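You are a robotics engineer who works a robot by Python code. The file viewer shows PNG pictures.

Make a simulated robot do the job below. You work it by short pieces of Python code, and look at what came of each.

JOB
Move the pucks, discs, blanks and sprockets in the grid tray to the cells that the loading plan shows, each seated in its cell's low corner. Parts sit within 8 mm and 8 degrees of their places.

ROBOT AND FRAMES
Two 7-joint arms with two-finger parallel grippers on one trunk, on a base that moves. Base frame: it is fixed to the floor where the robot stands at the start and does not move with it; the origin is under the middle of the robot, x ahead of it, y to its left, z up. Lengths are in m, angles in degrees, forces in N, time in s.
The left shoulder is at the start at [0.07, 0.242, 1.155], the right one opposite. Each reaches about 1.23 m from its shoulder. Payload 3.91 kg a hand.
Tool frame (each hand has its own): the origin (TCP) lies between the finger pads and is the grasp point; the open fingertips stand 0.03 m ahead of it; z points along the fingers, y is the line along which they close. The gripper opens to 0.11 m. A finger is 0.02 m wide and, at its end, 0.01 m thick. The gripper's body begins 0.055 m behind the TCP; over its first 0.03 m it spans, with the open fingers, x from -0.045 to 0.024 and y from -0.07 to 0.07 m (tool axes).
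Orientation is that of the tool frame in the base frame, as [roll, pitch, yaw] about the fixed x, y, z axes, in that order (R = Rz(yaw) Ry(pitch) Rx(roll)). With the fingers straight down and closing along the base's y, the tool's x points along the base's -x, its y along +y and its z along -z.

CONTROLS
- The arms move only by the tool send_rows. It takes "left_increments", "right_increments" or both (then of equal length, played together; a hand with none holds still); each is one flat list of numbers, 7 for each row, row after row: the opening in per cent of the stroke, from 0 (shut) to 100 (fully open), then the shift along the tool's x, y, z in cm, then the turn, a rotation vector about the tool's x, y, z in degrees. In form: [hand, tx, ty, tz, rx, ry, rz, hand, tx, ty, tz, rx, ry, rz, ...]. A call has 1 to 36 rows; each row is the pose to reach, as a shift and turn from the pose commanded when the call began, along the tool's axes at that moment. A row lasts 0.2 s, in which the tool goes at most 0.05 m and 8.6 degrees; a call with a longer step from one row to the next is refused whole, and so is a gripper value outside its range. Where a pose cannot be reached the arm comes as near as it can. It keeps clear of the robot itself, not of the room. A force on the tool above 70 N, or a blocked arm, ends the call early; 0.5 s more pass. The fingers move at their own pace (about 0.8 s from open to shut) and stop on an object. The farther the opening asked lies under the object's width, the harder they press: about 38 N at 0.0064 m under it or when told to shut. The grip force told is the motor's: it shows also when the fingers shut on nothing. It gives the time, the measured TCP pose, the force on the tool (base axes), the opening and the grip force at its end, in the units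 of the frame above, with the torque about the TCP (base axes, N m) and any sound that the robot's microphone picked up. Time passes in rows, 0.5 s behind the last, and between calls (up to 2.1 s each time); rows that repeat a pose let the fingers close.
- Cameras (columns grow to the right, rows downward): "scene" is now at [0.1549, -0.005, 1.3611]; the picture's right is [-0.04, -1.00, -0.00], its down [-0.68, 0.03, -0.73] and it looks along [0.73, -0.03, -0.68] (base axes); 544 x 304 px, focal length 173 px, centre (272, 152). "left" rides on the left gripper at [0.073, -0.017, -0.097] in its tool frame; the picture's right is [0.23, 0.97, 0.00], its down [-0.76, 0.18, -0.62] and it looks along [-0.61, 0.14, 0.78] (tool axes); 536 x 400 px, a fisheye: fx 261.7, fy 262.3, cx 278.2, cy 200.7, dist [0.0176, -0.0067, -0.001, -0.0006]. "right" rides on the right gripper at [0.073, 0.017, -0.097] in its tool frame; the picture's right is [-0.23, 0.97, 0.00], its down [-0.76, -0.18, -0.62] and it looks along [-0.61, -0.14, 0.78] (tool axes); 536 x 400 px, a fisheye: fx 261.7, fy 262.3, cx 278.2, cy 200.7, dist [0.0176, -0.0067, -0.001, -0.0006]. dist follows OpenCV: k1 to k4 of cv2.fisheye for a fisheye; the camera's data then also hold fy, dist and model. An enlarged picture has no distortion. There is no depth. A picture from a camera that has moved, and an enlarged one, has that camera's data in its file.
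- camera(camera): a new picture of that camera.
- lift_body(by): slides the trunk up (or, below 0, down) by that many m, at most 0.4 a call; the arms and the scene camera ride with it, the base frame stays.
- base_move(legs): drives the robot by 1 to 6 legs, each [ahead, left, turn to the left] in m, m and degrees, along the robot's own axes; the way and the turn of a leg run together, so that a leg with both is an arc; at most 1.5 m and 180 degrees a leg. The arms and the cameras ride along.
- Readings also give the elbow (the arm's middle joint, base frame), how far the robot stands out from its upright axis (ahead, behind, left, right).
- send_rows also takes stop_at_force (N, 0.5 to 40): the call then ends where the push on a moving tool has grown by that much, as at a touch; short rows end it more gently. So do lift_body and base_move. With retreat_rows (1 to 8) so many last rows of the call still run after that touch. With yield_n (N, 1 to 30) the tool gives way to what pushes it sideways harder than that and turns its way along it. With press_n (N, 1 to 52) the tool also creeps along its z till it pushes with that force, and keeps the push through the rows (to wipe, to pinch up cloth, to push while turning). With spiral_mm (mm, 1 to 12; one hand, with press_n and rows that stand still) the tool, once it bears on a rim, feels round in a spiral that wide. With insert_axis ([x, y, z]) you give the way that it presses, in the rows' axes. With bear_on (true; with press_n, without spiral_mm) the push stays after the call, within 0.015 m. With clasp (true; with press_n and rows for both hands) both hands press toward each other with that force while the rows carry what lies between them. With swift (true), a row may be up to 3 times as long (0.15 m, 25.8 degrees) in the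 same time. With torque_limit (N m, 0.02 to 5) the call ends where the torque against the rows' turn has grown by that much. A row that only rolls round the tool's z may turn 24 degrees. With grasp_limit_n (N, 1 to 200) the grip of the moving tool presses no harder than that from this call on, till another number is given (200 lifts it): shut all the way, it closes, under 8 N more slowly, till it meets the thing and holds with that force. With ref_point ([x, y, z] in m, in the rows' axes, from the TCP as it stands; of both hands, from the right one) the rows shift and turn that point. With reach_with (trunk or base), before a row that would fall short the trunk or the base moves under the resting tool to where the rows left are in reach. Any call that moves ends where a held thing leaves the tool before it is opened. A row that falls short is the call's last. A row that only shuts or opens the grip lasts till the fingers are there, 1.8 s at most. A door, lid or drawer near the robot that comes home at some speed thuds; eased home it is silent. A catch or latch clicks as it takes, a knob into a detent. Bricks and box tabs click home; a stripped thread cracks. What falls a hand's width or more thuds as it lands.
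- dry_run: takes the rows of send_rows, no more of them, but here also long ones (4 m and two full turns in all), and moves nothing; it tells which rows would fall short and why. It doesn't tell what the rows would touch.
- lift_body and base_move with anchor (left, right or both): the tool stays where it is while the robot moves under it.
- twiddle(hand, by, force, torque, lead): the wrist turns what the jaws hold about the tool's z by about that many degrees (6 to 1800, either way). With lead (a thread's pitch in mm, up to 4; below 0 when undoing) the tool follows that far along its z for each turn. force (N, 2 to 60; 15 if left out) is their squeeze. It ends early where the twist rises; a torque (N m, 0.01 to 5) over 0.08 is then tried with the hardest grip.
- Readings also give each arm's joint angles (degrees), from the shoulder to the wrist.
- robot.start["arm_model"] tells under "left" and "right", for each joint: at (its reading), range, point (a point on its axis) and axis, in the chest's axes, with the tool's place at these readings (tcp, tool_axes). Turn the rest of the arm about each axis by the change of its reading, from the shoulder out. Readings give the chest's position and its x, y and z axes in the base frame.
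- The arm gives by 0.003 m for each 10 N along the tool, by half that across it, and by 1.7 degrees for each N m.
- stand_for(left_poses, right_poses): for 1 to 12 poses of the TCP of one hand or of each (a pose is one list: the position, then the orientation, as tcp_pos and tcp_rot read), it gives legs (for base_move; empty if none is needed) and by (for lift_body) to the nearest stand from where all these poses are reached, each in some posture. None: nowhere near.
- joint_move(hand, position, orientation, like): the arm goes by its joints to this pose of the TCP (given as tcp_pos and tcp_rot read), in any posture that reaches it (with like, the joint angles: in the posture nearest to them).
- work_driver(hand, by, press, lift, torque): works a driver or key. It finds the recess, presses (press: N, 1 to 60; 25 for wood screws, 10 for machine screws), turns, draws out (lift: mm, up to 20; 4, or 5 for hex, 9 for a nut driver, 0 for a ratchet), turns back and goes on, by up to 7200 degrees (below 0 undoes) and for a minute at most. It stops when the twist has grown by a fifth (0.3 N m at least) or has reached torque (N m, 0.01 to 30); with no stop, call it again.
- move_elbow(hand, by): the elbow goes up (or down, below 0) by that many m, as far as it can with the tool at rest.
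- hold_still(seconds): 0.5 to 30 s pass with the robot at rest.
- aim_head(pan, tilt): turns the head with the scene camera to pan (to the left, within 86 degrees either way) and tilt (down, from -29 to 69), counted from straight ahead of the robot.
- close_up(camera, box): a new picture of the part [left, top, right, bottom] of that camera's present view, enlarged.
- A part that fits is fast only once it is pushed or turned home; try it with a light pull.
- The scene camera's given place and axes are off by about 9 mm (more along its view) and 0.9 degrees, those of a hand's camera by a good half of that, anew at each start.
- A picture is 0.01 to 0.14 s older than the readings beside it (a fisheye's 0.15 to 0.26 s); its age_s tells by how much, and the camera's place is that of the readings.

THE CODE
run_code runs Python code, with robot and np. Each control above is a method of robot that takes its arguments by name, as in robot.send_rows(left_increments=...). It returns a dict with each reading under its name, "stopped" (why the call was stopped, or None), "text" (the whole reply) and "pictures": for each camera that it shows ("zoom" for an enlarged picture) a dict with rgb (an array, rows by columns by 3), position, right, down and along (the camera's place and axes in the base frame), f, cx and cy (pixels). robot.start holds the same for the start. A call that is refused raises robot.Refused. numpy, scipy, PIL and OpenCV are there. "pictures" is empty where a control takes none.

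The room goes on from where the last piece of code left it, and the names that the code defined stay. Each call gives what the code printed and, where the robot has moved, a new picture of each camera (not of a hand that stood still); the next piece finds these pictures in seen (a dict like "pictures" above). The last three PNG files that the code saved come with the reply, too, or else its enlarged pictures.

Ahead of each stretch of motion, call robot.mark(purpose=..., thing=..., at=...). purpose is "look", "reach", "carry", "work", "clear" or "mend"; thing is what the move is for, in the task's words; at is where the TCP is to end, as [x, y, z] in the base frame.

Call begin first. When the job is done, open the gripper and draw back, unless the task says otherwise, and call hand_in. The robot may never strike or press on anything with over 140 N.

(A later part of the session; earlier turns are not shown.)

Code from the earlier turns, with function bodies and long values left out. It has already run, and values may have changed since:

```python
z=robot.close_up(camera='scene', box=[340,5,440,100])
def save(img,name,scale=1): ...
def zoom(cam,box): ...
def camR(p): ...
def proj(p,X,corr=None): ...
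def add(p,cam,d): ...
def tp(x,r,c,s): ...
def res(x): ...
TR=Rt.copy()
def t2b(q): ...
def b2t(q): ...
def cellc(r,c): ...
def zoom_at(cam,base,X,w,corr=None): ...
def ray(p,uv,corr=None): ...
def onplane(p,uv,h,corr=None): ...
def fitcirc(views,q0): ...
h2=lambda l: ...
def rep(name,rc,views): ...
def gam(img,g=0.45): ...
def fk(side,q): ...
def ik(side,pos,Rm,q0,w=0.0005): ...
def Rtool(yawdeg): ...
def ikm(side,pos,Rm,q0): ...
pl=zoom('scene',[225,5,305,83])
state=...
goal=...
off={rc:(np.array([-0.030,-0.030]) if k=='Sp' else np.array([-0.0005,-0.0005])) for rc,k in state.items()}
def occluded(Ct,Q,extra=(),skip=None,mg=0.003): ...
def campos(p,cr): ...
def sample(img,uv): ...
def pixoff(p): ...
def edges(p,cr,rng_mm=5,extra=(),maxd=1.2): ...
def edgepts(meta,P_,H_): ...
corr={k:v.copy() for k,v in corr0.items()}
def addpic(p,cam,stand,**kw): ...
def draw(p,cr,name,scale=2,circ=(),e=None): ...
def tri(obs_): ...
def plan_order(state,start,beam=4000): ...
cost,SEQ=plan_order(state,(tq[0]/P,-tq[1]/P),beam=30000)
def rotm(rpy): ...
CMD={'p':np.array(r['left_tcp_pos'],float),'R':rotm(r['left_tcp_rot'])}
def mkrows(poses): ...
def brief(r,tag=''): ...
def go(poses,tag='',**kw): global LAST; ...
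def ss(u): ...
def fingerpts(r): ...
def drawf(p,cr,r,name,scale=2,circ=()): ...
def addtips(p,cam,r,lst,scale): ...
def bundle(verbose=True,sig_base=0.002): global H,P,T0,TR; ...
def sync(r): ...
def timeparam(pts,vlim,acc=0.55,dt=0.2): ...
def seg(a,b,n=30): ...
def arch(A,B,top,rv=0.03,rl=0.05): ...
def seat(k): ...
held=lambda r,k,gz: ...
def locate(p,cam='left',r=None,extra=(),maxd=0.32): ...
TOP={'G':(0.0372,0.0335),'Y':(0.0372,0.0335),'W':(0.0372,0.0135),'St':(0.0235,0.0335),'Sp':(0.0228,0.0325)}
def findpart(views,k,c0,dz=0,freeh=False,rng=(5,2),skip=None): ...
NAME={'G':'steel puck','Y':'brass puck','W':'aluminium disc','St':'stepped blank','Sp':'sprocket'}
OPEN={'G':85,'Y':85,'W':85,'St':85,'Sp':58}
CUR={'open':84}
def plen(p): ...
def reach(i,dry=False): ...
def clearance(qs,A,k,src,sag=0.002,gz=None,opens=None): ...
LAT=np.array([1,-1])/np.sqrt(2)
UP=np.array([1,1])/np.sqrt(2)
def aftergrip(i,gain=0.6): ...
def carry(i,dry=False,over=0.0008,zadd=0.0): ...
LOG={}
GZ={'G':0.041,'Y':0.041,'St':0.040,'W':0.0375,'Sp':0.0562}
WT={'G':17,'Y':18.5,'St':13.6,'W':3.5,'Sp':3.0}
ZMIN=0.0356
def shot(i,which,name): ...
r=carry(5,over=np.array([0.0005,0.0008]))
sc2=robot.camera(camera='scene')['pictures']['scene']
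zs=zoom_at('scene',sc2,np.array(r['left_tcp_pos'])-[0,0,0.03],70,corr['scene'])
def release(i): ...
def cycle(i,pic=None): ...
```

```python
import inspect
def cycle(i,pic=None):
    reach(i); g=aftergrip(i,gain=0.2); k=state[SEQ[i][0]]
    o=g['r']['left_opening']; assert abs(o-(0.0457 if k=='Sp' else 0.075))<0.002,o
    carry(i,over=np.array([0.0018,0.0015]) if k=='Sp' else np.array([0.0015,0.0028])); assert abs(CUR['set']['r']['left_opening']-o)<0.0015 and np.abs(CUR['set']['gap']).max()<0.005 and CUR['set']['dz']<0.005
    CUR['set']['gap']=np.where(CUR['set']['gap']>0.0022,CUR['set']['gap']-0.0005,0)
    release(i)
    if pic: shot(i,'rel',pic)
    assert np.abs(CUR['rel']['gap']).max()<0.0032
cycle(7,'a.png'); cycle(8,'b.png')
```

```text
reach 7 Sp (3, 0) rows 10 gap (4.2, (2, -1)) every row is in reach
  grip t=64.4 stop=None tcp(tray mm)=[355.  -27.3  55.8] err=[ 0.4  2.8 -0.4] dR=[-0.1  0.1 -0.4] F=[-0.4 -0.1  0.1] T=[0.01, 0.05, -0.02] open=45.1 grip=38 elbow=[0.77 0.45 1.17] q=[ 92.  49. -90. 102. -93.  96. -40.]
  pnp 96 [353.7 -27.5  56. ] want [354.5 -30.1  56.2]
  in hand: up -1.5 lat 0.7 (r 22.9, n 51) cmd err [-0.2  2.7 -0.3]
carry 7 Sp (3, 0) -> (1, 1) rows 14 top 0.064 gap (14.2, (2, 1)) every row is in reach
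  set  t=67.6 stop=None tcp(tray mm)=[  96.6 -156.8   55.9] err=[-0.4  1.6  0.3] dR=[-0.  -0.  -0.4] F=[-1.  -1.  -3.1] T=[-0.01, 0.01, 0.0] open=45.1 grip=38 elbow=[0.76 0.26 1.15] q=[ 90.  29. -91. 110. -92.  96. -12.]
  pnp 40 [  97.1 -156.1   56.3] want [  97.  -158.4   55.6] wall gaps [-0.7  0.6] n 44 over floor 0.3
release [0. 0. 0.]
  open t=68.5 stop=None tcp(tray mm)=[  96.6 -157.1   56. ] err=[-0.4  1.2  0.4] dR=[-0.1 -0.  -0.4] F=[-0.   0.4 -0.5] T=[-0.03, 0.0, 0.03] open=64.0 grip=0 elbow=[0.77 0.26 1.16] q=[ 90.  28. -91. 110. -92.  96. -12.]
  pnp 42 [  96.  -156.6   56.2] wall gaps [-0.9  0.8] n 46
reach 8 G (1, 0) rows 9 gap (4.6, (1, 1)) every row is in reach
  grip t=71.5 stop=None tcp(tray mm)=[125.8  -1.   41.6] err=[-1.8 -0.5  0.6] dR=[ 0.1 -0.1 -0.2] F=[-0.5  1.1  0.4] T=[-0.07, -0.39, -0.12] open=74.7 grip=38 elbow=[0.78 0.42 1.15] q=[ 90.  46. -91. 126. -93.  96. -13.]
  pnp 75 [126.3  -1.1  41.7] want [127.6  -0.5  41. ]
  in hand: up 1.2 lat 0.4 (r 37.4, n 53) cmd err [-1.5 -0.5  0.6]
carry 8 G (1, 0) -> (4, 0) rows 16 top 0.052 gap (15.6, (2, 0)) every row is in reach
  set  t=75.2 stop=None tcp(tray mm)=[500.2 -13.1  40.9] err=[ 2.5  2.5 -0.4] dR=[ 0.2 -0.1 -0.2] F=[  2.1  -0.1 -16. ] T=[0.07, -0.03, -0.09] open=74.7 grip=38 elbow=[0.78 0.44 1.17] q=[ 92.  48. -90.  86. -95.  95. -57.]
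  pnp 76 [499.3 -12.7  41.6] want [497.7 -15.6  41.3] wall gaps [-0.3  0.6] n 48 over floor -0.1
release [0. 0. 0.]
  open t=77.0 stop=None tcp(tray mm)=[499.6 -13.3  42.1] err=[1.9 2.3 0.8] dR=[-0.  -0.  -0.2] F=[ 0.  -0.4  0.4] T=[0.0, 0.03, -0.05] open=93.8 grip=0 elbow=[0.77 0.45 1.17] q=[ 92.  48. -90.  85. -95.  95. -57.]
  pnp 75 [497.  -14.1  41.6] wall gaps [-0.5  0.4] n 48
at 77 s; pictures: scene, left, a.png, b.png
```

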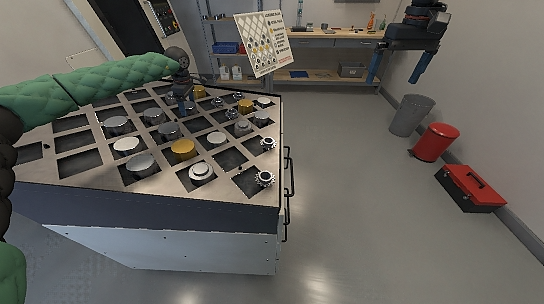

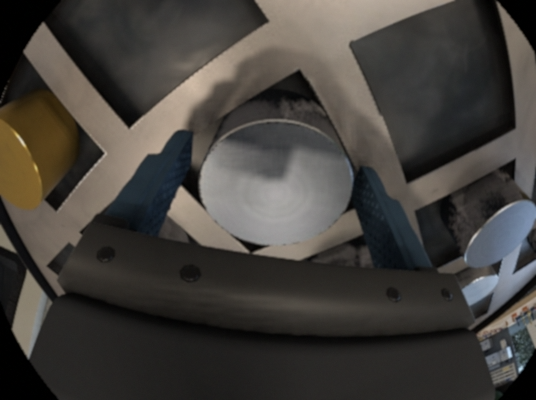

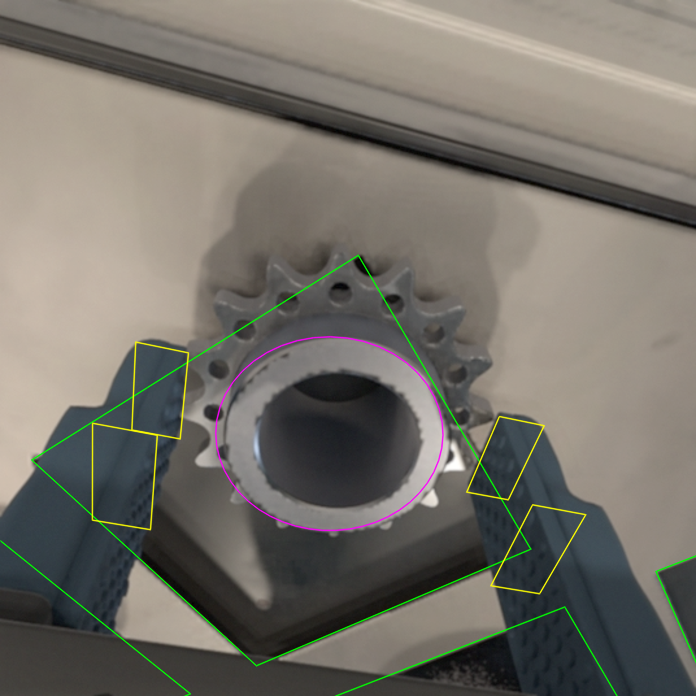

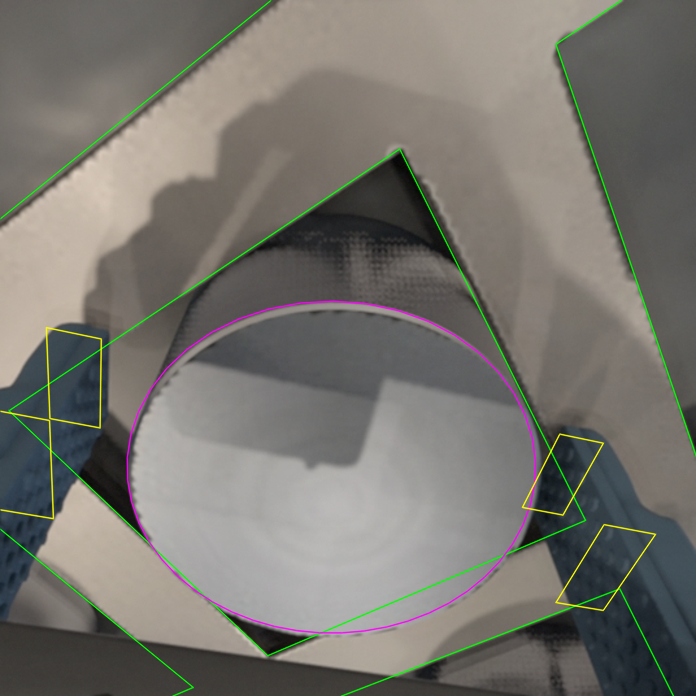

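```python
def reach(i,dry=False):
    s,d=SEQ[i]; k=state[s]; A=b2t(CMD['p'])[0]; B=np.r_[cellc(*s)[:2]+off[s]-[0,0.0006],GZ[k]]
    for top,rv in ((0.094,0.028),(0.097,0.026),(0.10,0.025)):
        pth=arch(A,B,top,rv=rv); L=plen(pth)
        qs=timeparam(pth,np.where(L[-1]-L<0.012,0.06,np.where(L[-1]-L<0.03,0.12,0.225)))
        Lq=plen(np.vstack([A,qs]))[1:]; u=ss((Lq-0.035)/max(Lq[-1]-0.035-0.10,0.03)); op=CUR['open']+(OPEN[k]-CUR['open'])*u
        cl=clearance(qs,A,None,None,sag=0.001,opens=op/100*0.1105)
        if cl[0]>=5: break
    poses=[(o,t2b(q)[0],Rtool(45)) for o,q in zip(op,qs)]; poses.append((0,poses[-1][1],Rtool(45)))
    dr=robot.dry_run(left_increments=mkrows(poses))['text']
    print('reach',i,k,s,'rows',len(poses),'top',top,'gap',cl,dr[:200])
    if dry: return
    assert cl[0]>3.5 and 'every row' in dr
    robot.mark(purpose='reach',thing=NAME[k],at=[float(v) for v in poses[-1][1]])
    r=go(poses,'  grip'); assert not r['stopped']
    p=robot.camera(camera='left')['pictures']['left']; cr,tcp,ne=locate(p,r=r)
    rd=b2t(r['left_tcp_pos'])[0]; est=(tcp+rd)/2
    print('  pnp',ne,np.round(tcp*1000,1),'want',np.round(B*1000,1))
    CUR.update(grip=dict(p=p,r=r,cr=cr,tcp=tcp,est=est,cmd=B))
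    return r
cycle(9,'a.png'); cycle(10,'b.png')
```

```text
reach 9 Y (5, 1) rows 10 top 0.097 gap (5.6, (5, 1)) every row is in reach
  grip t=80.3 stop=None tcp(tray mm)=[ 639.4 -125.8   40.7] err=[-0.5  3.3 -0.3] dR=[-0.1 -0.  -0.1] F=[-1.4  0.9 -5.2] T=[-0.04, 0.07, 0.03] open=74.7 grip=38 elbow=[0.77 0.25 1.17] q=[ 92.  28. -89.  43. -97.  93. -78.]
  pnp 48 [ 637.6 -125.5   42.1] want [ 639.9 -129.2   41. ]
  in hand: up -0.6 lat 0.2 (r 37.5, n 55) cmd err [-1.3  3.5  0.4]
carry 9 Y (5, 1) -> (3, 0) rows 15 top 0.07 gap (16.5, (4, 0)) every row is in reach
  set  t=83.8 stop=None tcp(tray mm)=[373.9 -11.1  40.5] err=[ 2.9  3.4 -0.6] dR=[ 0.1  0.1 -0.2] F=[  4.2   2.  -12.5] T=[0.02, -0.03, -0.05] open=74.7 grip=38 elbow=[0.77 0.47 1.16] q=[ 90.  51. -89. 102. -95.  96. -42.]
  pnp 73 [372.6 -11.2  42. ] want [371.  -14.4  41.1] wall gaps [-0.3  0.5] n 52 over floor -0.1
release [0. 0. 0.]
  open t=85.5 stop=None tcp(tray mm)=[373.1 -12.2  40.8] err=[ 2.2  2.3 -0.3] dR=[-0.1  0.1 -0.2] F=[-0.2  0.8 -0.2] T=[-0.04, 0.01, 0.01] open=94.0 grip=0 elbow=[0.77 0.46 1.16] q=[ 90.  51. -89. 102. -95.  96. -42.]
  pnp 71 [371.9 -12.4  43.4] wall gaps [-0.3  0.3] n 53
reach 10 G (2, 2) rows 12 top 0.094 gap (7.3, (3, 0)) every row is in reach
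  grip t=89.1 stop=None tcp(tray mm)=[ 256.3 -256.5   41.6] err=[0.6 0.7 0.6] dR=[-0.1 -0.  -0.2] F=[-1.4 -4.3  0.7] T=[0.14, -0.35, -0.11] open=74.7 grip=38 elbow=[0.75 0.21 1.14] q=[ 89.  24. -90.  84. -95.  95. -33.]
  pnp 49 [ 257.5 -256.4   41.2] want [ 255.6 -257.2   41. ]
  in hand: up -1.6 lat -1.2 (r 37.3, n 50) cmd err [1.2 0.8 0.4]
carry 10 G (2, 2) -> (5, 1) rows 17 top 0.07 gap (14.6, (3, 2)) every row is in reach
  set  t=92.8 stop=None tcp(tray mm)=[ 630.7 -139.3   39.4] err=[ 2.4  2.9 -1.7] dR=[-0.1 -0.  -0.2] F=[  2.5  -1.8 -15.6] T=[-0.01, -0.1, 0.01] open=74.7 grip=38 elbow=[0.76 0.24 1.17] q=[ 92.  27. -89.  44. -97.  93. -77.]
  pnp 40 [ 629.9 -137.6   41.2] want [ 628.3 -142.2   41.1] wall gaps [-0.1  1.7] n 49 over floor 0.0
release [0. 0. 0.]
  open t=93.7 stop=None tcp(tray mm)=[ 629.2 -142.3   40.4] err=[ 1.  -0.1 -0.7] dR=[-0.1 -0.2 -0.2] F=[ 0.4  0.2 -0.2] T=[0.01, -0.01, -0.02] open=93.9 grip=0 elbow=[0.76 0.24 1.17] q=[ 92.  26. -89.  43. -97.  93. -77.]
  pnp 35 [ 626.5 -141.9   42.6] wall gaps [-0.8  0.2] n 48
at 94 s; pictures: scene, left, a.png, b.png
```

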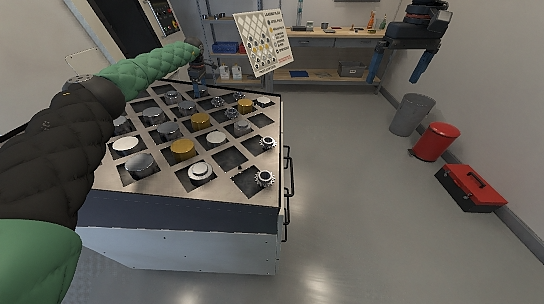

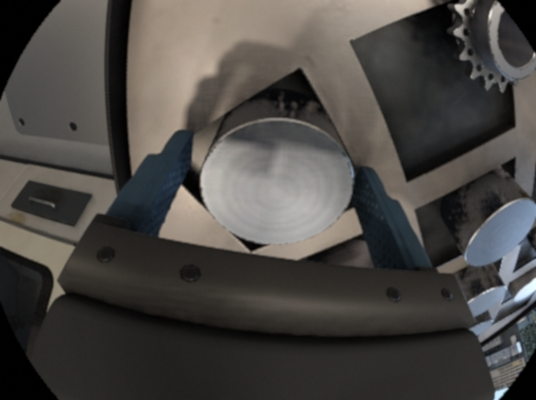

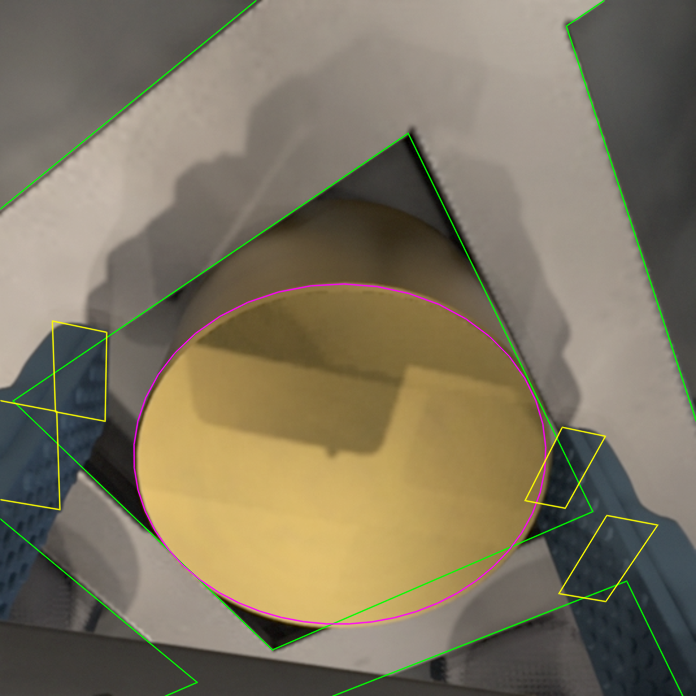

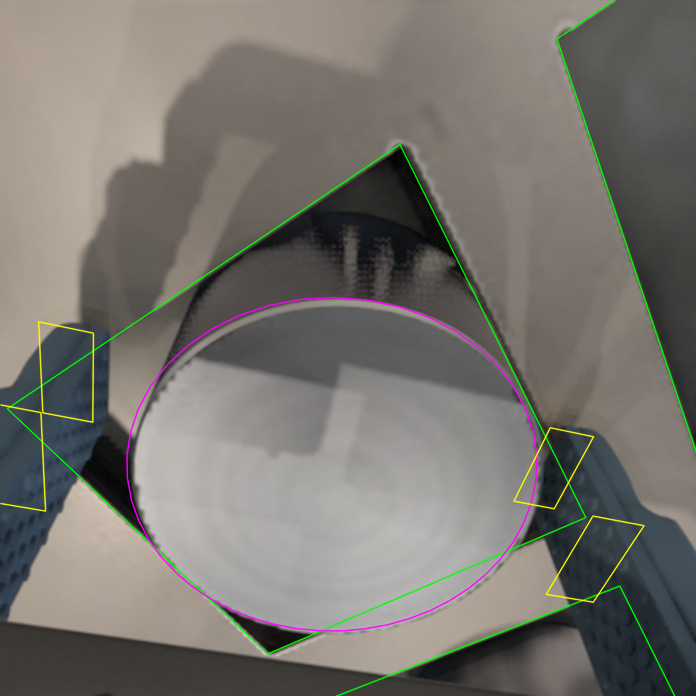

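```python
zz=z['pictures']['zoom']
for nm,a_,b_ in (('TL',(366,99),(163,41)),('BL',(594,715),(154,272))):
    X=tri([(pl,corr['scene'],np.array(a_)/2.5),(zz,corr['scene'],b_)]); q=b2t(X)[0]; print(nm,X,'lat %.3f up %.3f z %.3f'%(q[:2]@LAT,q[:2]@UP,q[2]))
for rc in ((4,2),(3,3),(5,1)): print(rc,cellc(*rc)[:2]@LAT,cellc(*rc)[:2]@UP)
sc2=seen['scene']; zs=zoom('scene',[160,20,310,125]); save(zs['rgb'],'a.png',2)
```

```text
TL [ 1.1409 -0.4036  1.2723] lat 0.748 up 0.203 z 0.348
BL [ 1.0101 -0.4342  0.99  ] lat 0.669 up 0.060 z 0.081
(4, 2) 0.543368467550612 0.18112282251687065
(3, 3) 0.5433684675506119 -2.1770168271519944e-17
(5, 1) 0.543368467550612 0.36224564503374135
at 94 s; pictures: a.png
```

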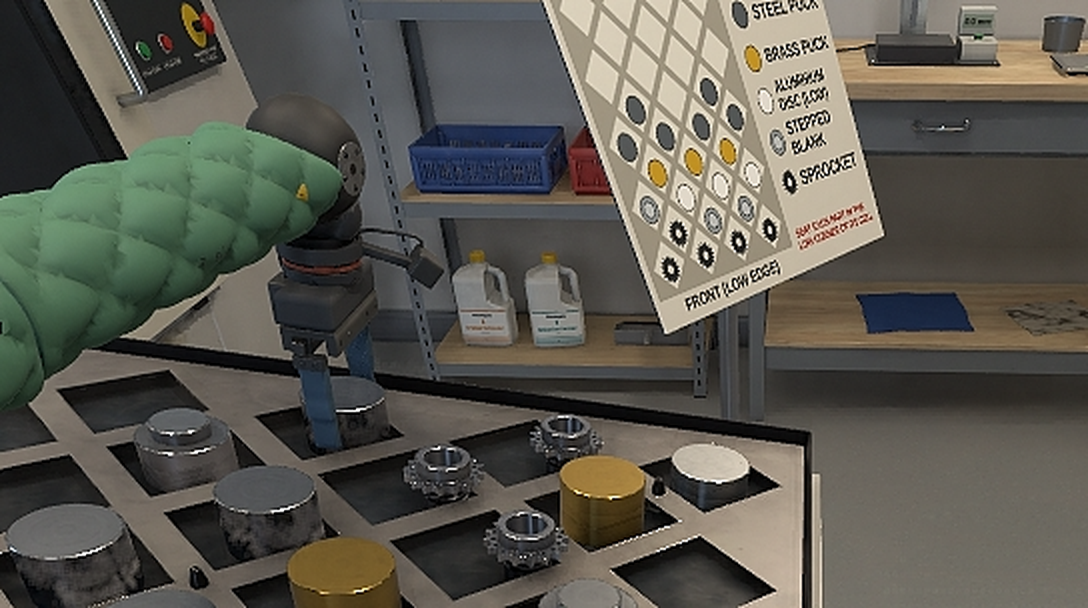

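```python
cycle(11,'a.png'); cycle(12,'b.png')
```

```text
reach 11 Sp (4, 2) rows 10 top 0.094 gap (5.2, (4, 2)) every row is in reach
  grip t=97.1 stop=None tcp(tray mm)=[ 482.6 -287.2   57. ] err=[ 0.1 -0.4  0.8] dR=[-0.1  0.2 -0.2] F=[-0.6  0.5  0.9] T=[0.03, 0.14, 0.0] open=45.6 grip=38 elbow=[0.73 0.15 1.16] q=[ 91.  16. -89.  47. -96.  94. -63.]
  pnp 52 [ 481.4 -286.3   56.1] want [ 482.6 -286.8   56.2]
  in hand: up 0.5 lat -0.1 (r 22.9, n 49) cmd err [-0.6  0.1  0.4]
carry 11 Sp (4, 2) -> (2, 2) rows 14 top 0.07 gap (13.8, (3, 2)) every row is in reach
  set  t=100.3 stop=None tcp(tray mm)=[ 225.2 -287.9   57.7] err=[1.3 0.2 1.5] dR=[-0.3 -0.  -0.2] F=[1.4 1.8 1. ] T=[0.09, -0.02, 0.03] open=45.6 grip=37 elbow=[0.74 0.18 1.15] q=[ 89.  20. -89.  82. -95.  96. -31.]
  pnp 48 [ 225.2 -287.5   57.7] want [ 223.9 -288.2   56.3] wall gaps [-0.5 -1.6] n 48 over floor 1.6
release [0. 0. 0.]
  open t=101.8 stop=None tcp(tray mm)=[ 225.6 -288.1   58.1] err=[1.6 0.  1.8] dR=[-0.2 -0.4 -0.3] F=[-0.3 -0.3 -0.4] T=[-0.03, -0.01, -0.01] open=63.8 grip=0 elbow=[0.74 0.18 1.15] q=[ 89.  20. -89.  82. -95.  96. -31.]
  pnp 46 [ 226.3 -286.6   57.6] wall gaps [-0.1 -0.4] n 44
reach 12 W (3, 3) rows 10 top 0.094 gap (5.3, (2, 2)) every row is in reach
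  grip t=105.6 stop=None tcp(tray mm)=[ 385.1 -385.5   36.7] err=[ 1.4 -0.2 -0.8] dR=[-0.  -0.1 -0.3] F=[ 0.7 -0.2 -0.3] T=[-0.03, -0.02, -0.02] open=74.1 grip=38 elbow=[0.68 0.06 1.15] q=[ 89.   6. -90.  42. -96.  92. -58.]
  pnp 36 [ 383.1 -384.2   37.5] want [ 383.7 -385.3   37.5]
  in hand: up 2.3 lat 1.2 (r 37.7, n 60) cmd err [ 0.4  0.4 -0.4]
carry 12 W (3, 3) -> (4, 2) rows 11 top 0.052 gap (15.5, (3, 2)) every row is in reach
  set  t=108.1 stop=None tcp(tray mm)=[ 500.4 -268.6   38.9] err=[3.7 3.7 2.1] dR=[ 0.2 -0.4 -0.2] F=[ 6.6  0.4 -1.4] T=[0.06, -0.15, -0.06] open=74.1 grip=38 elbow=[0.73 0.16 1.16] q=[ 90.  18. -90.  48. -96.  93. -64.]
  pnp 40 [ 498.9 -266.9   40.3] want [ 496.7 -272.3   36.8] wall gaps [-0.3  2.6] n 60 over floor 2.8
release [ 0.  -1.9  0. ]
  open t=109.1 stop=None tcp(tray mm)=[ 499.1 -273.2   37.9] err=[2.4 1.  1.1] dR=[ 0.2 -0.  -0.2] F=[-0.7  0.7  0.1] T=[-0.01, 0.0, 0.04] open=93.5 grip=0 elbow=[0.73 0.16 1.16] q=[ 90.  18. -90.  48. -96.  92. -64.]
  pnp 40 [ 497.5 -272.1   39. ] wall gaps [-0.   0.9] n 60
at 109 s; pictures: scene, left, a.png, b.png
```

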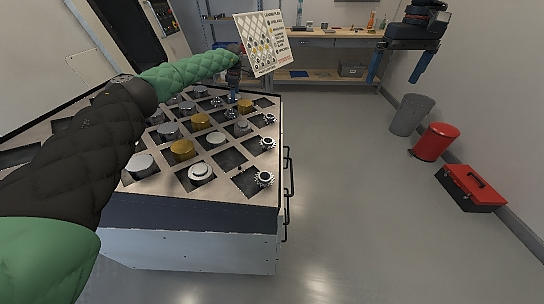

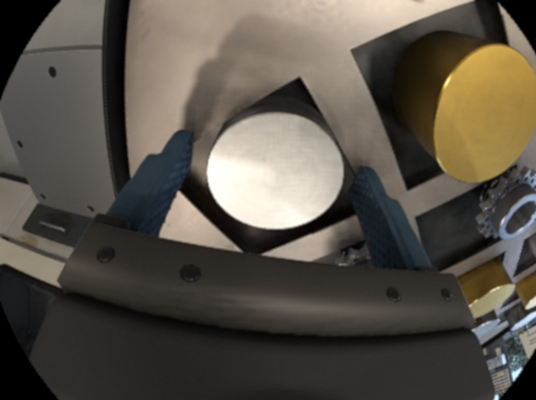

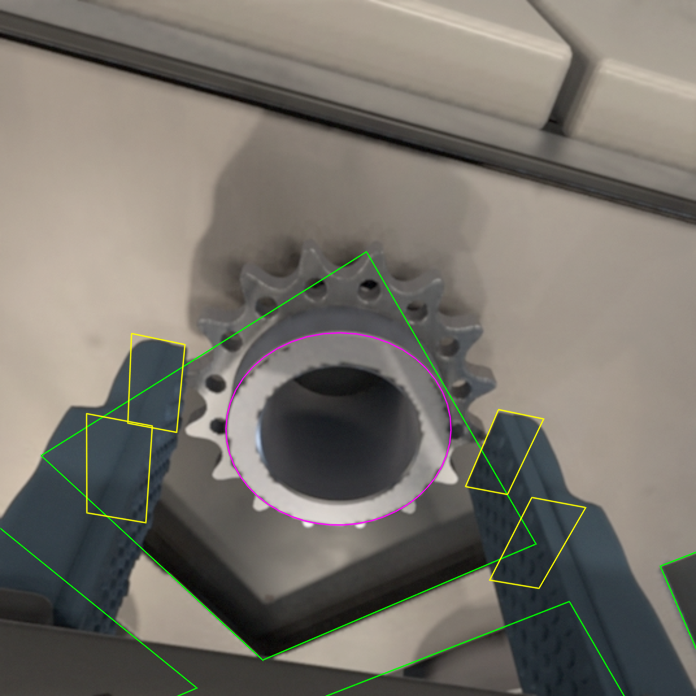

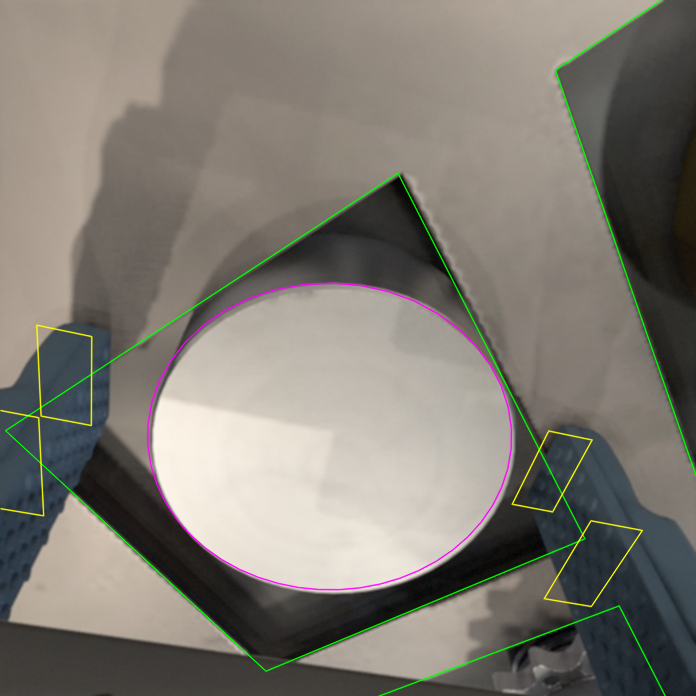

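```python
cycle(13,'a.png'); cycle(14,'b.png'); cycle(15,'c.png')
```

```text
reach 13 Sp (4, 1) rows 8 top 0.094 gap (5.2, (4, 1)) every row is in reach
  grip t=112.0 stop=None tcp(tray mm)=[ 484.6 -157.4   55.2] err=[ 2.   1.4 -1. ] dR=[-0.1 -0.  -0.2] F=[0.4 0.4 0.2] T=[0.02, -0.04, 0.0] open=45.3 grip=38 elbow=[0.77 0.3  1.17] q=[ 92.  33. -90.  70. -95.  95. -56.]
  pnp 57 [ 483.1 -157.3   56.9] want [ 482.6 -158.8   56.2]
  in hand: up -1.7 lat -1.0 (r 22.9, n 50) cmd err [ 1.3  1.4 -0.2]
carry 13 Sp (4, 1) -> (3, 3) rows 15 top 0.07 gap (17.5, (3, 2)) every row is in reach
  set  t=115.4 stop=None tcp(tray mm)=[ 354.8 -414.7   56.3] err=[1.  0.3 0.6] dR=[ 0.2 -0.  -0.2] F=[ 2.1 -0.3 -1.7] T=[0.0, -0.05, 0.02] open=45.3 grip=38 elbow=[0.66 0.04 1.15] q=[ 90.   2. -90.  39. -96.  93. -57.]
  pnp 24 [ 354.3 -413.1   56.4] want [ 353.8 -415.    55.7] wall gaps [-0.1  0.3] n 47 over floor -0.5
release [0. 0. 0.]
  open t=115.9 stop=None tcp(tray mm)=[ 355.3 -415.1   56.3] err=[ 1.5 -0.1  0.5] dR=[ 0.2 -0.1 -0.1] F=[ 0.2 -0.1  0.5] T=[0.0, -0.04, 0.02] open=64.3 grip=0 elbow=[0.66 0.03 1.15] q=[ 90.   2. -90.  39. -96.  93. -57.]
  pnp 27 [ 355.3 -414.    55.9] wall gaps [-0.2 -1.5] n 46
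reach 14 Y (3, 2) rows 10 top 0.1 gap (4.7, (3, 3)) every row is in reach
  grip t=119.0 stop=None tcp(tray mm)=[ 384.4 -256.4   42.3] err=[0.7 0.8 1.3] dR=[-0.  -0.1 -0.4] F=[-1.6  2.9 -0. ] T=[-0.21, 0.2, -0.1] open=74.7 grip=38 elbow=[0.76 0.22 1.15] q=[ 90.  24. -90.  70. -96.  94. -47.]
  pnp 63 [ 383.7 -255.2   42.2] want [ 383.7 -257.2   41. ]
  in hand: up -0.4 lat -0.1 (r 37.6, n 58) cmd err [0.3 1.4 1.2]
carry 14 Y (3, 2) -> (4, 1) rows 11 top 0.052 gap (19.8, (3, 1)) every row is in reach
  set  t=121.5 stop=None tcp(tray mm)=[ 501.6 -140.5   40.4] err=[ 2.6  2.3 -1.6] dR=[-0.1 -0.1 -0.6] F=[  0.1  -0.7 -15.4] T=[-0.09, -0.04, 0.02] open=74.7 grip=38 elbow=[0.78 0.32 1.16] q=[ 91.  35. -89.  71. -96.  95. -58.]
  pnp 49 [ 499.2 -139.8   42.1] want [ 499.  -142.8   41.9] wall gaps [-0.1  2.6] n 57 over floor -0.0
release [ 0.  -1.9  0. ]
  open t=122.6 stop=None tcp(tray mm)=[ 500.5 -144.4   40.8] err=[ 1.4  0.3 -1.1] dR=[-0.1 -0.1 -0.6] F=[ 0.6 -0.6 -0.7] T=[0.0, -0.02, 0.0] open=93.7 grip=0 elbow=[0.77 0.31 1.16] q=[ 91.  34. -89.  70. -96.  95. -58.]
  pnp 44 [ 499.8 -145.    41.6] wall gaps [-0.5  0.3] n 56
reach 15 St (5, 0) rows 11 top 0.094 gap (7.1, (4, 1)) every row is in reach
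  grip t=125.8 stop=None tcp(tray mm)=[640.1   2.2  38.8] err=[ 0.2  3.3 -1.2] dR=[-0.1 -0.  -0.4] F=[-2.8  4.2  1.8] T=[-0.34, 0.06, -0.12] open=74.5 grip=38 elbow=[0.77 0.39 1.17] q=[ 93.  43. -90.  62. -96.  94. -74.]
  pnp 62 [637.    2.8  39.3] want [639.9  -1.1  40. ]
  in hand: up -0.2 lat 2.0 (r 37.5, n 47) cmd err [-1.3  3.6 -1. ]
carry 15 St (5, 0) -> (3, 2) rows 17 top 0.07 gap (17.8, (4, 1)) every row is in reach
  set  t=129.6 stop=None tcp(tray mm)=[ 372.9 -269.8   39.1] err=[2.5 0.7 0.3] dR=[-0.2 -0.2 -0.4] F=[  3.4   5.1 -12.3] T=[0.17, -0.07, -0.03] open=74.4 grip=37 elbow=[0.75 0.2  1.15] q=[ 89.  23. -90.  69. -96.  94. -46.]
  pnp 61 [ 371.  -269.5   39.7] want [ 370.4 -270.5   38.7] wall gaps [-0.5 -0. ] n 47 over floor 0.4
release [0. 0. 0.]
  open t=130.9 stop=None tcp(tray mm)=[ 372.6 -270.3   39. ] err=[2.1 0.3 0.3] dR=[-0.1 -0.  -0.6] F=[-0.6 -0.5  0.3] T=[0.01, 0.04, 0.03] open=93.3 grip=0 elbow=[0.75 0.2  1.15] q=[ 89.  23. -90.  69. -96.  94. -46.]
  pnp 54 [ 371.2 -271.    40.8] wall gaps [-0.3  0.2] n 50
at 131 s; pictures: scene, left, a.png, b.png, c.png
```

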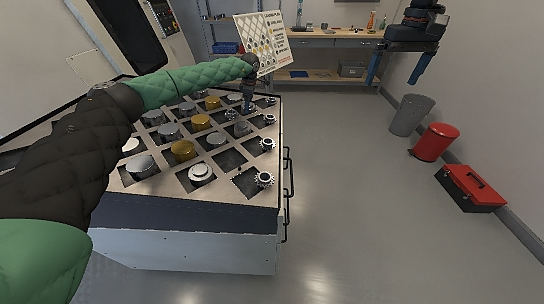

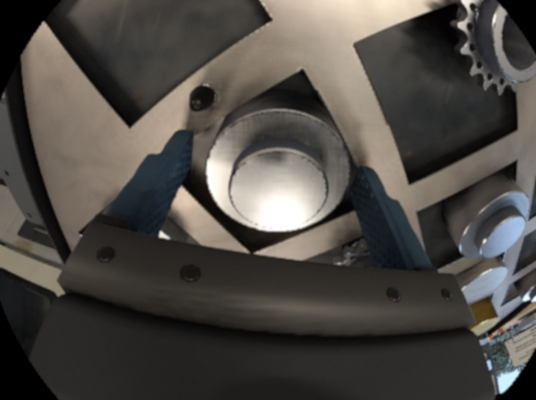

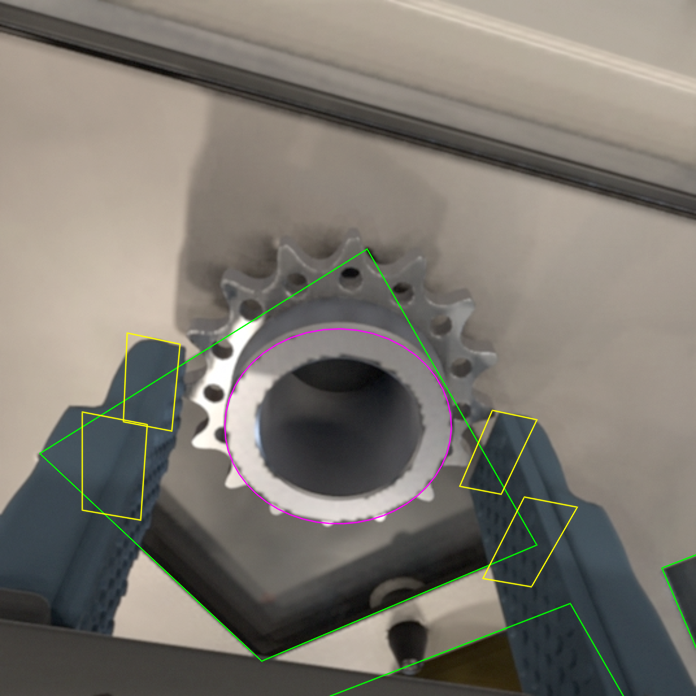

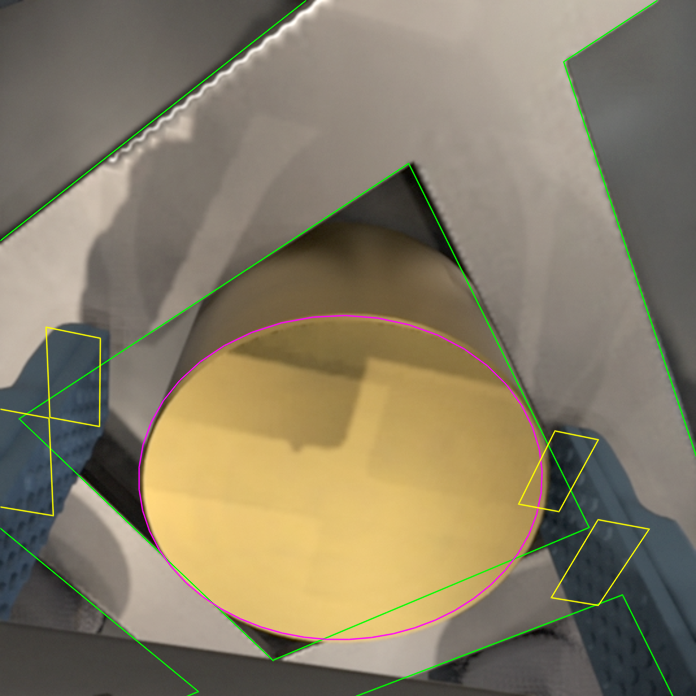

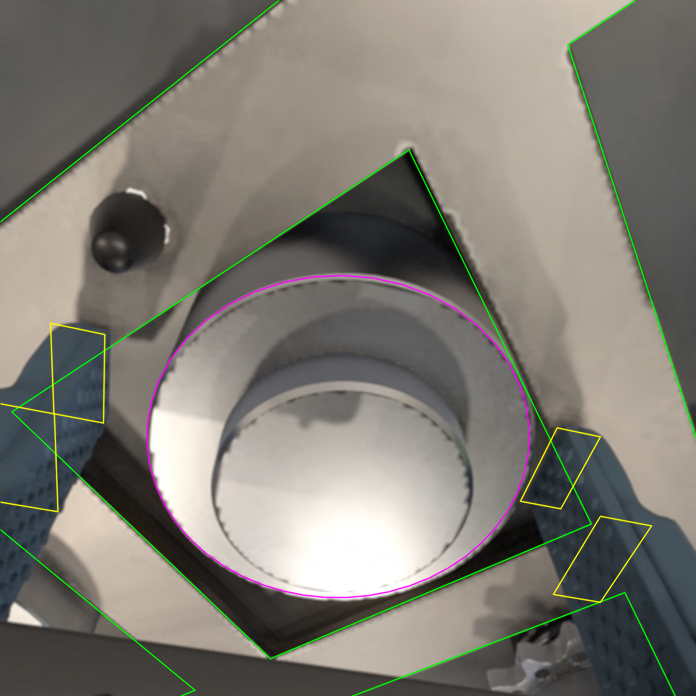

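```python
cycle(16,'a.png'); cycle(17,'b.png')
```

```text
reach 16 Sp (3, 1) rows 8 top 0.094 gap (5.2, (3, 1)) every row is in reach
  grip t=133.6 stop=None tcp(tray mm)=[ 354.4 -158.7   55.5] err=[-0.1  0.1 -0.7] dR=[0.2 0.2 0. ] F=[-0.9 -0.   0.2] T=[-0.01, 0.0, 0.04] open=45.1 grip=38 elbow=[0.78 0.32 1.16] q=[ 90.  35. -88.  88. -95.  96. -41.]
  pnp 81 [ 353.8 -158.4   56.5] want [ 354.5 -158.8   56.2]
  in hand: up 0.2 lat 0.6 (r 22.9, n 50) cmd err [-0.4  0.2 -0.2]
carry 16 Sp (3, 1) -> (1, 0) rows 15 top 0.07 gap (17.0, (2, 1)) every row is in reach
  set  t=136.9 stop=None tcp(tray mm)=[ 96.4 -31.2  56.1] err=[0.5 0.3 0.4] dR=[-0.  -0.2 -0.1] F=[ 1.1  4.2 -0.6] T=[0.21, 0.01, 0.0] open=45.1 grip=37 elbow=[0.78 0.37 1.15] q=[ 88.  40. -88. 125. -92.  98.  -9.]
  pnp 74 [ 96.7 -31.4  58.6] want [ 95.8 -31.5  55.7] wall gaps [-0.4 -1.3] n 41 over floor 2.1
release [0. 0. 0.]
  open t=139.0 stop=None tcp(tray mm)=[ 96.1 -31.1  55.9] err=[0.2 0.4 0.2] dR=[ 0.3 -0.   0. ] F=[-0.1 -0.2  0.3] T=[-0.01, -0.01, 0.0] open=64.2 grip=0 elbow=[0.78 0.37 1.15] q=[ 88.  41. -88. 125. -93.  98.  -9.]
  pnp 72 [ 97.2 -30.9  57. ] wall gaps [-0.6 -0.1] n 53
reach 17 W (3, -2) rows 15 top 0.1 gap (4.7, (1, 0)) every row is in reach
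  grip t=143.8 stop=None tcp(tray mm)=[383.1 255.4  35.5] err=[-0.6  0.3 -2. ] dR=[-0.1  0.2 -0.3] F=[ 1.1 -0.2  0.3] T=[0.0, -0.02, 0.01] open=74.2 grip=38 elbow=[0.67 0.71 1.16] q=[ 88.  79. -85. 119. -95.  97. -54.]
  pnp 76 [382.9 254.5  37.1] want [383.7 255.   37.5]
  in hand: up 2.1 lat 0.3 (r 37.9, n 60) cmd err [-0.7 -0.1 -1.2]
carry 17 W (3, -2) -> (3, 1) rows 17 top 0.07 gap (15.2, (3, 0)) every row is in reach
  set  t=147.7 stop=None tcp(tray mm)=[ 372.3 -141.4   37.9] err=[3.3 2.9 1.9] dR=[-0.4 -0.4 -0.5] F=[ 3.3 12.5 -0.2] T=[0.3, -0.03, 0.04] open=74.2 grip=38 elbow=[0.78 0.33 1.15] q=[ 89.  36. -89.  87. -96.  96. -42.]
  pnp 76 [ 372.6 -142.4   40.4] want [ 369.  -144.4   36. ] wall gaps [0.2 0.9] n 59 over floor 3.3
release [0. 0. 0.]
  open t=149.8 stop=None tcp(tray mm)=[ 371.8 -141.2   36. ] err=[ 2.8  3.2 -0. ] dR=[ 0.1  0.1 -0.5] F=[-0.5 -0.2  0.8] T=[-0.03, 0.03, 0.03] open=93.2 grip=0 elbow=[0.78 0.33 1.15] q=[ 88.  37. -88.  88. -96.  95. -42.]
  pnp 71 [ 369.9 -141.1   36.9] wall gaps [0.  0.7] n 60
at 150 s; pictures: scene, left, a.png, b.png
```

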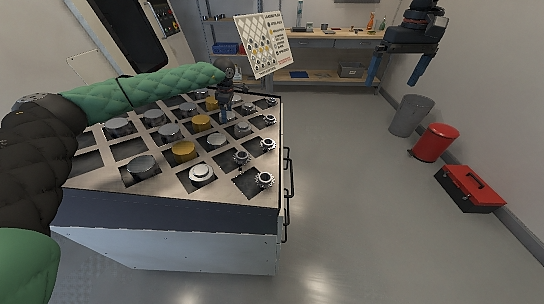

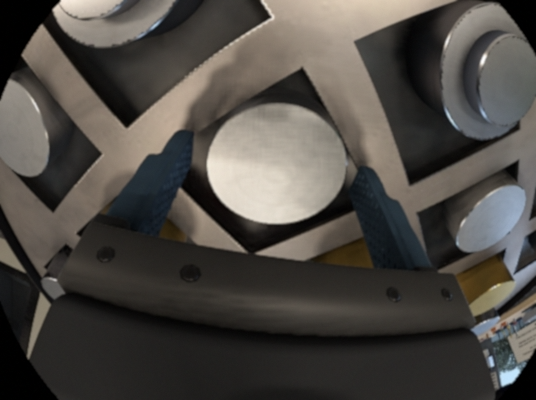

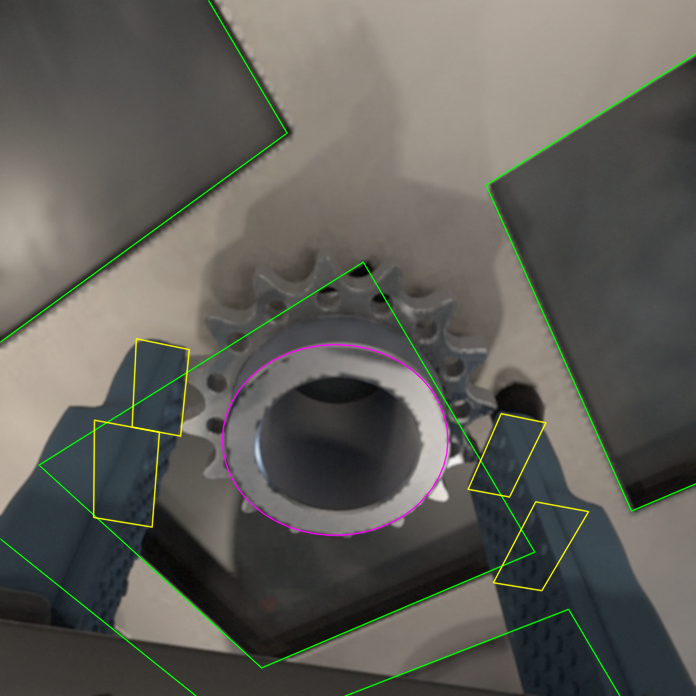

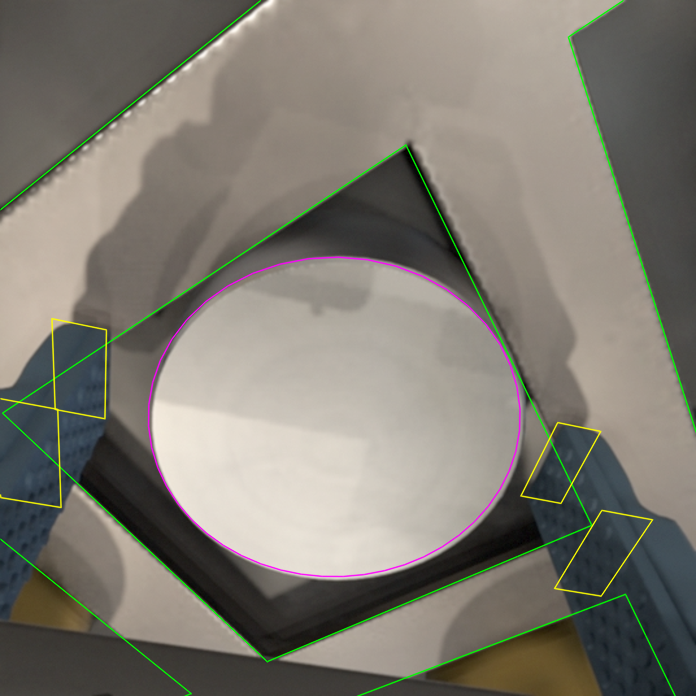

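```python
cycle(18,'a.png'); cycle(19,'b.png'); print(state==goal)
```

```text
reach 18 G (4, -1) rows 13 top 0.094 gap (7.6, (4, -1)) every row is in reach
  grip t=153.3 stop=None tcp(tray mm)=[513.1 127.5  39.8] err=[ 1.3  0.5 -1.2] dR=[0.  0.1 0. ] F=[-0.6 -1.9  0.3] T=[-0.6, -0.44, 0.01] open=74.9 grip=38 elbow=[0.74 0.57 1.16] q=[ 91.  62. -87.  95. -96.  96. -61.]
  pnp 76 [512.  127.1  41.7] want [511.8 127.   41. ]
  in hand: up -2.3 lat -0.7 (r 37.2, n 52) cmd err [ 0.7  0.3 -0.3]
carry 18 G (4, -1) -> (3, -2) rows 12 top 0.052 gap (18.8, (4, -2)) every row is in reach
  set  t=156.1 stop=None tcp(tray mm)=[374.  246.3  40.5] err=[1.5 3.7 0.1] dR=[-0.1  0.1 -0.5] F=[  0.7   5.2 -11.5] T=[0.03, -0.06, 0.1] open=74.9 grip=38 elbow=[0.67 0.7  1.16] q=[ 89.  78. -86. 120. -94.  97. -52.]
  pnp 69 [373.8 244.7  40.8] want [372.5 242.6  40.4] wall gaps [-0.   0.8] n 41 over floor -0.9
release [0. 0. 0.]
  open t=158.3 stop=None tcp(tray mm)=[370.6 244.6  42.2] err=[-1.9  2.   1.8] dR=[-0.   0.2 -0.1] F=[-0.5 -0.3  0.5] T=[0.01, -0.03, -0.02] open=93.9 grip=0 elbow=[0.67 0.7  1.16] q=[ 89.  78. -86. 120. -94.  97. -52.]
  pnp 66 [370.8 244.7  41.5] wall gaps [-0.5  0.3] n 38
reach 19 G (4, -2) rows 9 top 0.094 gap (5.6, (3, -2)) every row is in reach
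  grip t=161.2 stop=None tcp(tray mm)=[511.  255.6  39.8] err=[-0.8  0.6 -1.2] dR=[-0.1  0.3 -0.1] F=[-1.7 -1.  -1.2] T=[-0.15, -0.18, -0.11] open=74.7 grip=38 elbow=[0.69 0.67 1.16] q=[ 89.  74. -85. 102. -96.  97. -67.]
  pnp 77 [508.9 254.5  41.1] want [511.8 255.   41. ]
  in hand: up 1.1 lat 0.5 (r 37.5, n 55) cmd err [-1.8  0.  -0.6]
carry 19 G (4, -2) -> (5, 0) rows 14 top 0.052 gap (44.9, (5, 1)) every row is in reach
  set  t=164.4 stop=None tcp(tray mm)=[629.  -13.7  41.2] err=[3.2 1.8 1. ] dR=[ 0.1  0.1 -0.2] F=[  2.8   1.6 -13. ] T=[0.01, 0.02, -0.05] open=74.7 grip=38 elbow=[0.78 0.38 1.16] q=[ 90.  42. -86.  63. -99.  95. -73.]
  pnp 38 [627.  -14.2  41.8] want [625.8 -15.5  40.1] wall gaps [-0.8 -0.2] n 43 over floor 0.7
release [0. 0. 0.]
  open t=166.4 stop=None tcp(tray mm)=[628.4 -16.3  41.4] err=[ 2.6 -0.8  1.3] dR=[-0.   0.1 -0.2] F=[0.2 0.2 0.5] T=[0.0, 0.03, -0.01] open=93.9 grip=0 elbow=[0.78 0.38 1.16] q=[ 90.  42. -86.  63. -99.  95. -73.]
  pnp 38 [626.7 -16.2  42.7] wall gaps [-0.4  0.2] n 43
True
at 166 s; pictures: scene, left, a.png, b.png
```

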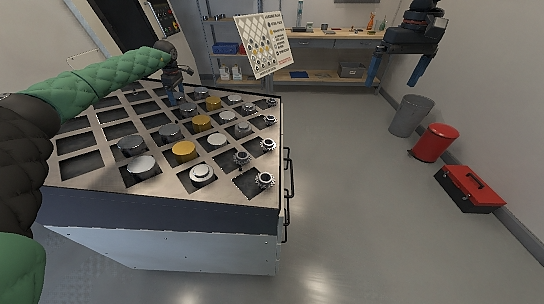

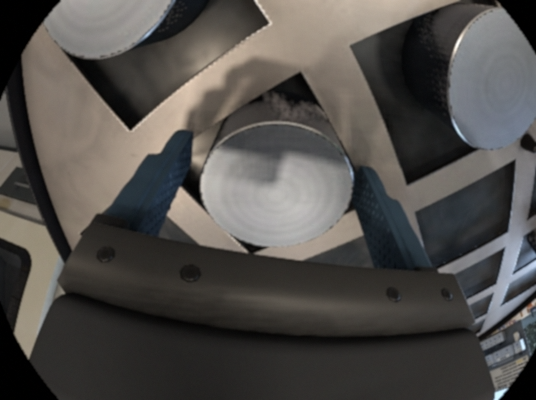

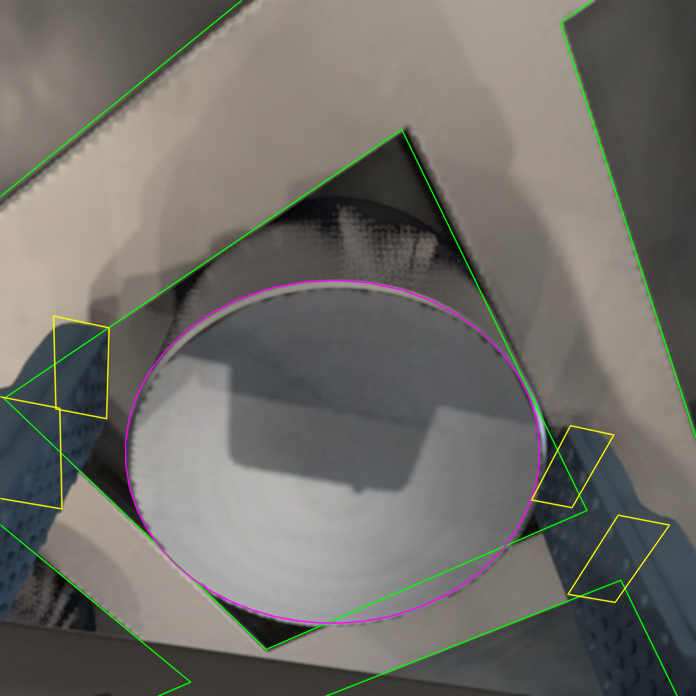

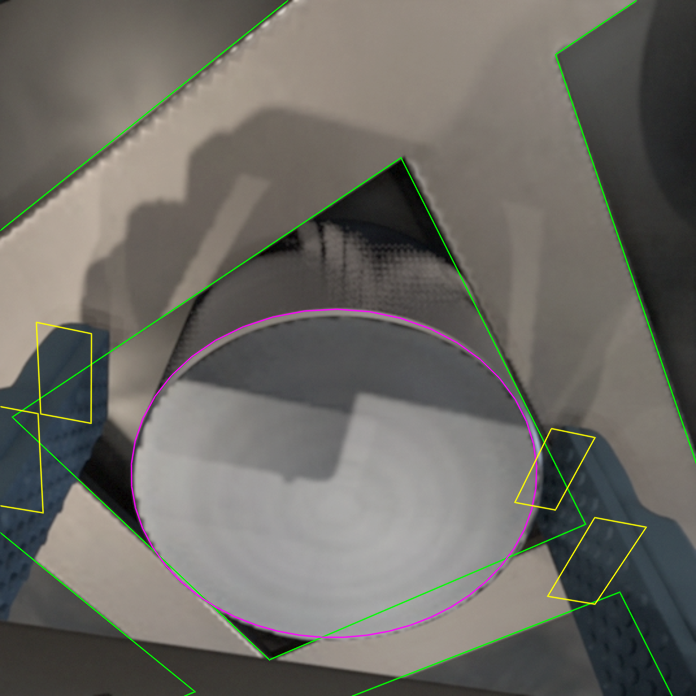

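```python
A=b2t(CMD['p'])[0]; B=np.array([0.53,0.10,0.21]); t_=np.linspace(0,1,60)[:,None]; A1=A+[0,0,0.04]
pth=np.vstack([seg(A,A1),(1-t_)**2*A1+2*(1-t_)*t_*np.r_[A[:2],0.18]+t_**2*B]); qs=timeparam(pth,np.full(len(pth),0.2))
op=85+15*ss(np.arange(1,len(qs)+1)/len(qs)*1.5-0.3)
poses=[(o,t2b(q)[0],Rtool(45)) for o,q in zip(op,qs)]
dr=robot.dry_run(left_increments=mkrows(poses))['text']; print(dr,clearance(qs,A,None,None,sag=0.001,opens=op/100*0.1105)); assert 'every row' in dr
robot.mark(purpose='clear',thing='steel puck',at=[float(v) for v in poses[-1][1]])
r=go(poses,'back')
zA=zoom('scene',[105,78,290,205]); zB=zoom('scene',[150,80,290,145]); zC=zoom('scene',[110,120,215,195]); zD=zoom('scene',[185,125,290,200])
views=[(p,locate(p,cam='scene',maxd=1.3)[0]) for p in (zA,zB,zC,zD)]
for rc,kk in sorted(state.items()):
    q,n_=findpart(views,kk,cellc(*rc)[:2]+off[rc],skip=rc,rng=(4,2)); print(rc,kk,goal[rc],'off seat mm',np.round((q[:2]-cellc(*rc)[:2]-seat(kk))*1000,1),n_)
circ=[(*(cellc(*rc)[:2]+seat(kk)),TOP[kk][1],TOP[kk][0]) for rc,kk in goal.items()]
draw(zA,views[0][1],'a.png',2.6,circ=circ); save(zA['rgb'],'b.png',2.6); save(zB['rgb'],'c.png',2.4)
```

```text
every row is in reach (8.8, (5, 0))
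back t=169.3 stop=None tcp(tray mm)=[531.7 100.2 210. ] err=[1.7 0.2 0. ] dR=[-0.1  0.1 -0.1] F=[ 0.2 -0.9  0.2] T=[0.0, -0.01, -0.01] open=109.7 grip=0 elbow=[0.76 0.51 1.24] q=[102.  56. -86.  87. -90. 107. -62.]
(0, 0) Sp Sp off seat mm [ 0.8 -0.6] 85
(1, -1) St St off seat mm [ 1.1 -0.5] 151
(1, 0) Sp Sp off seat mm [-0.1 -0.5] 84
(1, 1) Sp Sp off seat mm [-0.8  0.6] 131
(2, -2) G G off seat mm [0.6 0.8] 109
(2, -1) Y Y off seat mm [ 1.  -0.6] 183
(2, 0) W W off seat mm [ 1.  -0.8] 201
(2, 1) St St off seat mm [ 0.6 -1.1] 83
(2, 2) Sp Sp off seat mm [-0.2 -0. ] 81
(3, -2) G G off seat mm [ 1.  -0.5] 79
(3, -1) G G off seat mm [ 0.7 -0.3] 153
(3, 0) Y Y off seat mm [ 0.7 -0.6] 87
(3, 1) W W off seat mm [ 1.1 -1.1] 85
(3, 2) St St off seat mm [ 0.1 -1.5] 58
(3, 3) Sp Sp off seat mm [-1.4 -0.5] 63
(4, 0) G G off seat mm [ 0.8 -0.9] 82
(4, 1) Y Y off seat mm [ 1.1 -1.6] 64
(4, 2) W W off seat mm [ 1.2 -1.1] 83
(5, 0) G G off seat mm [ 0.9 -1. ] 78
(5, 1) G G off seat mm [ 1.3 -0.7] 63
at 169 s; pictures: scene, left, a.png, b.png, c.png
```

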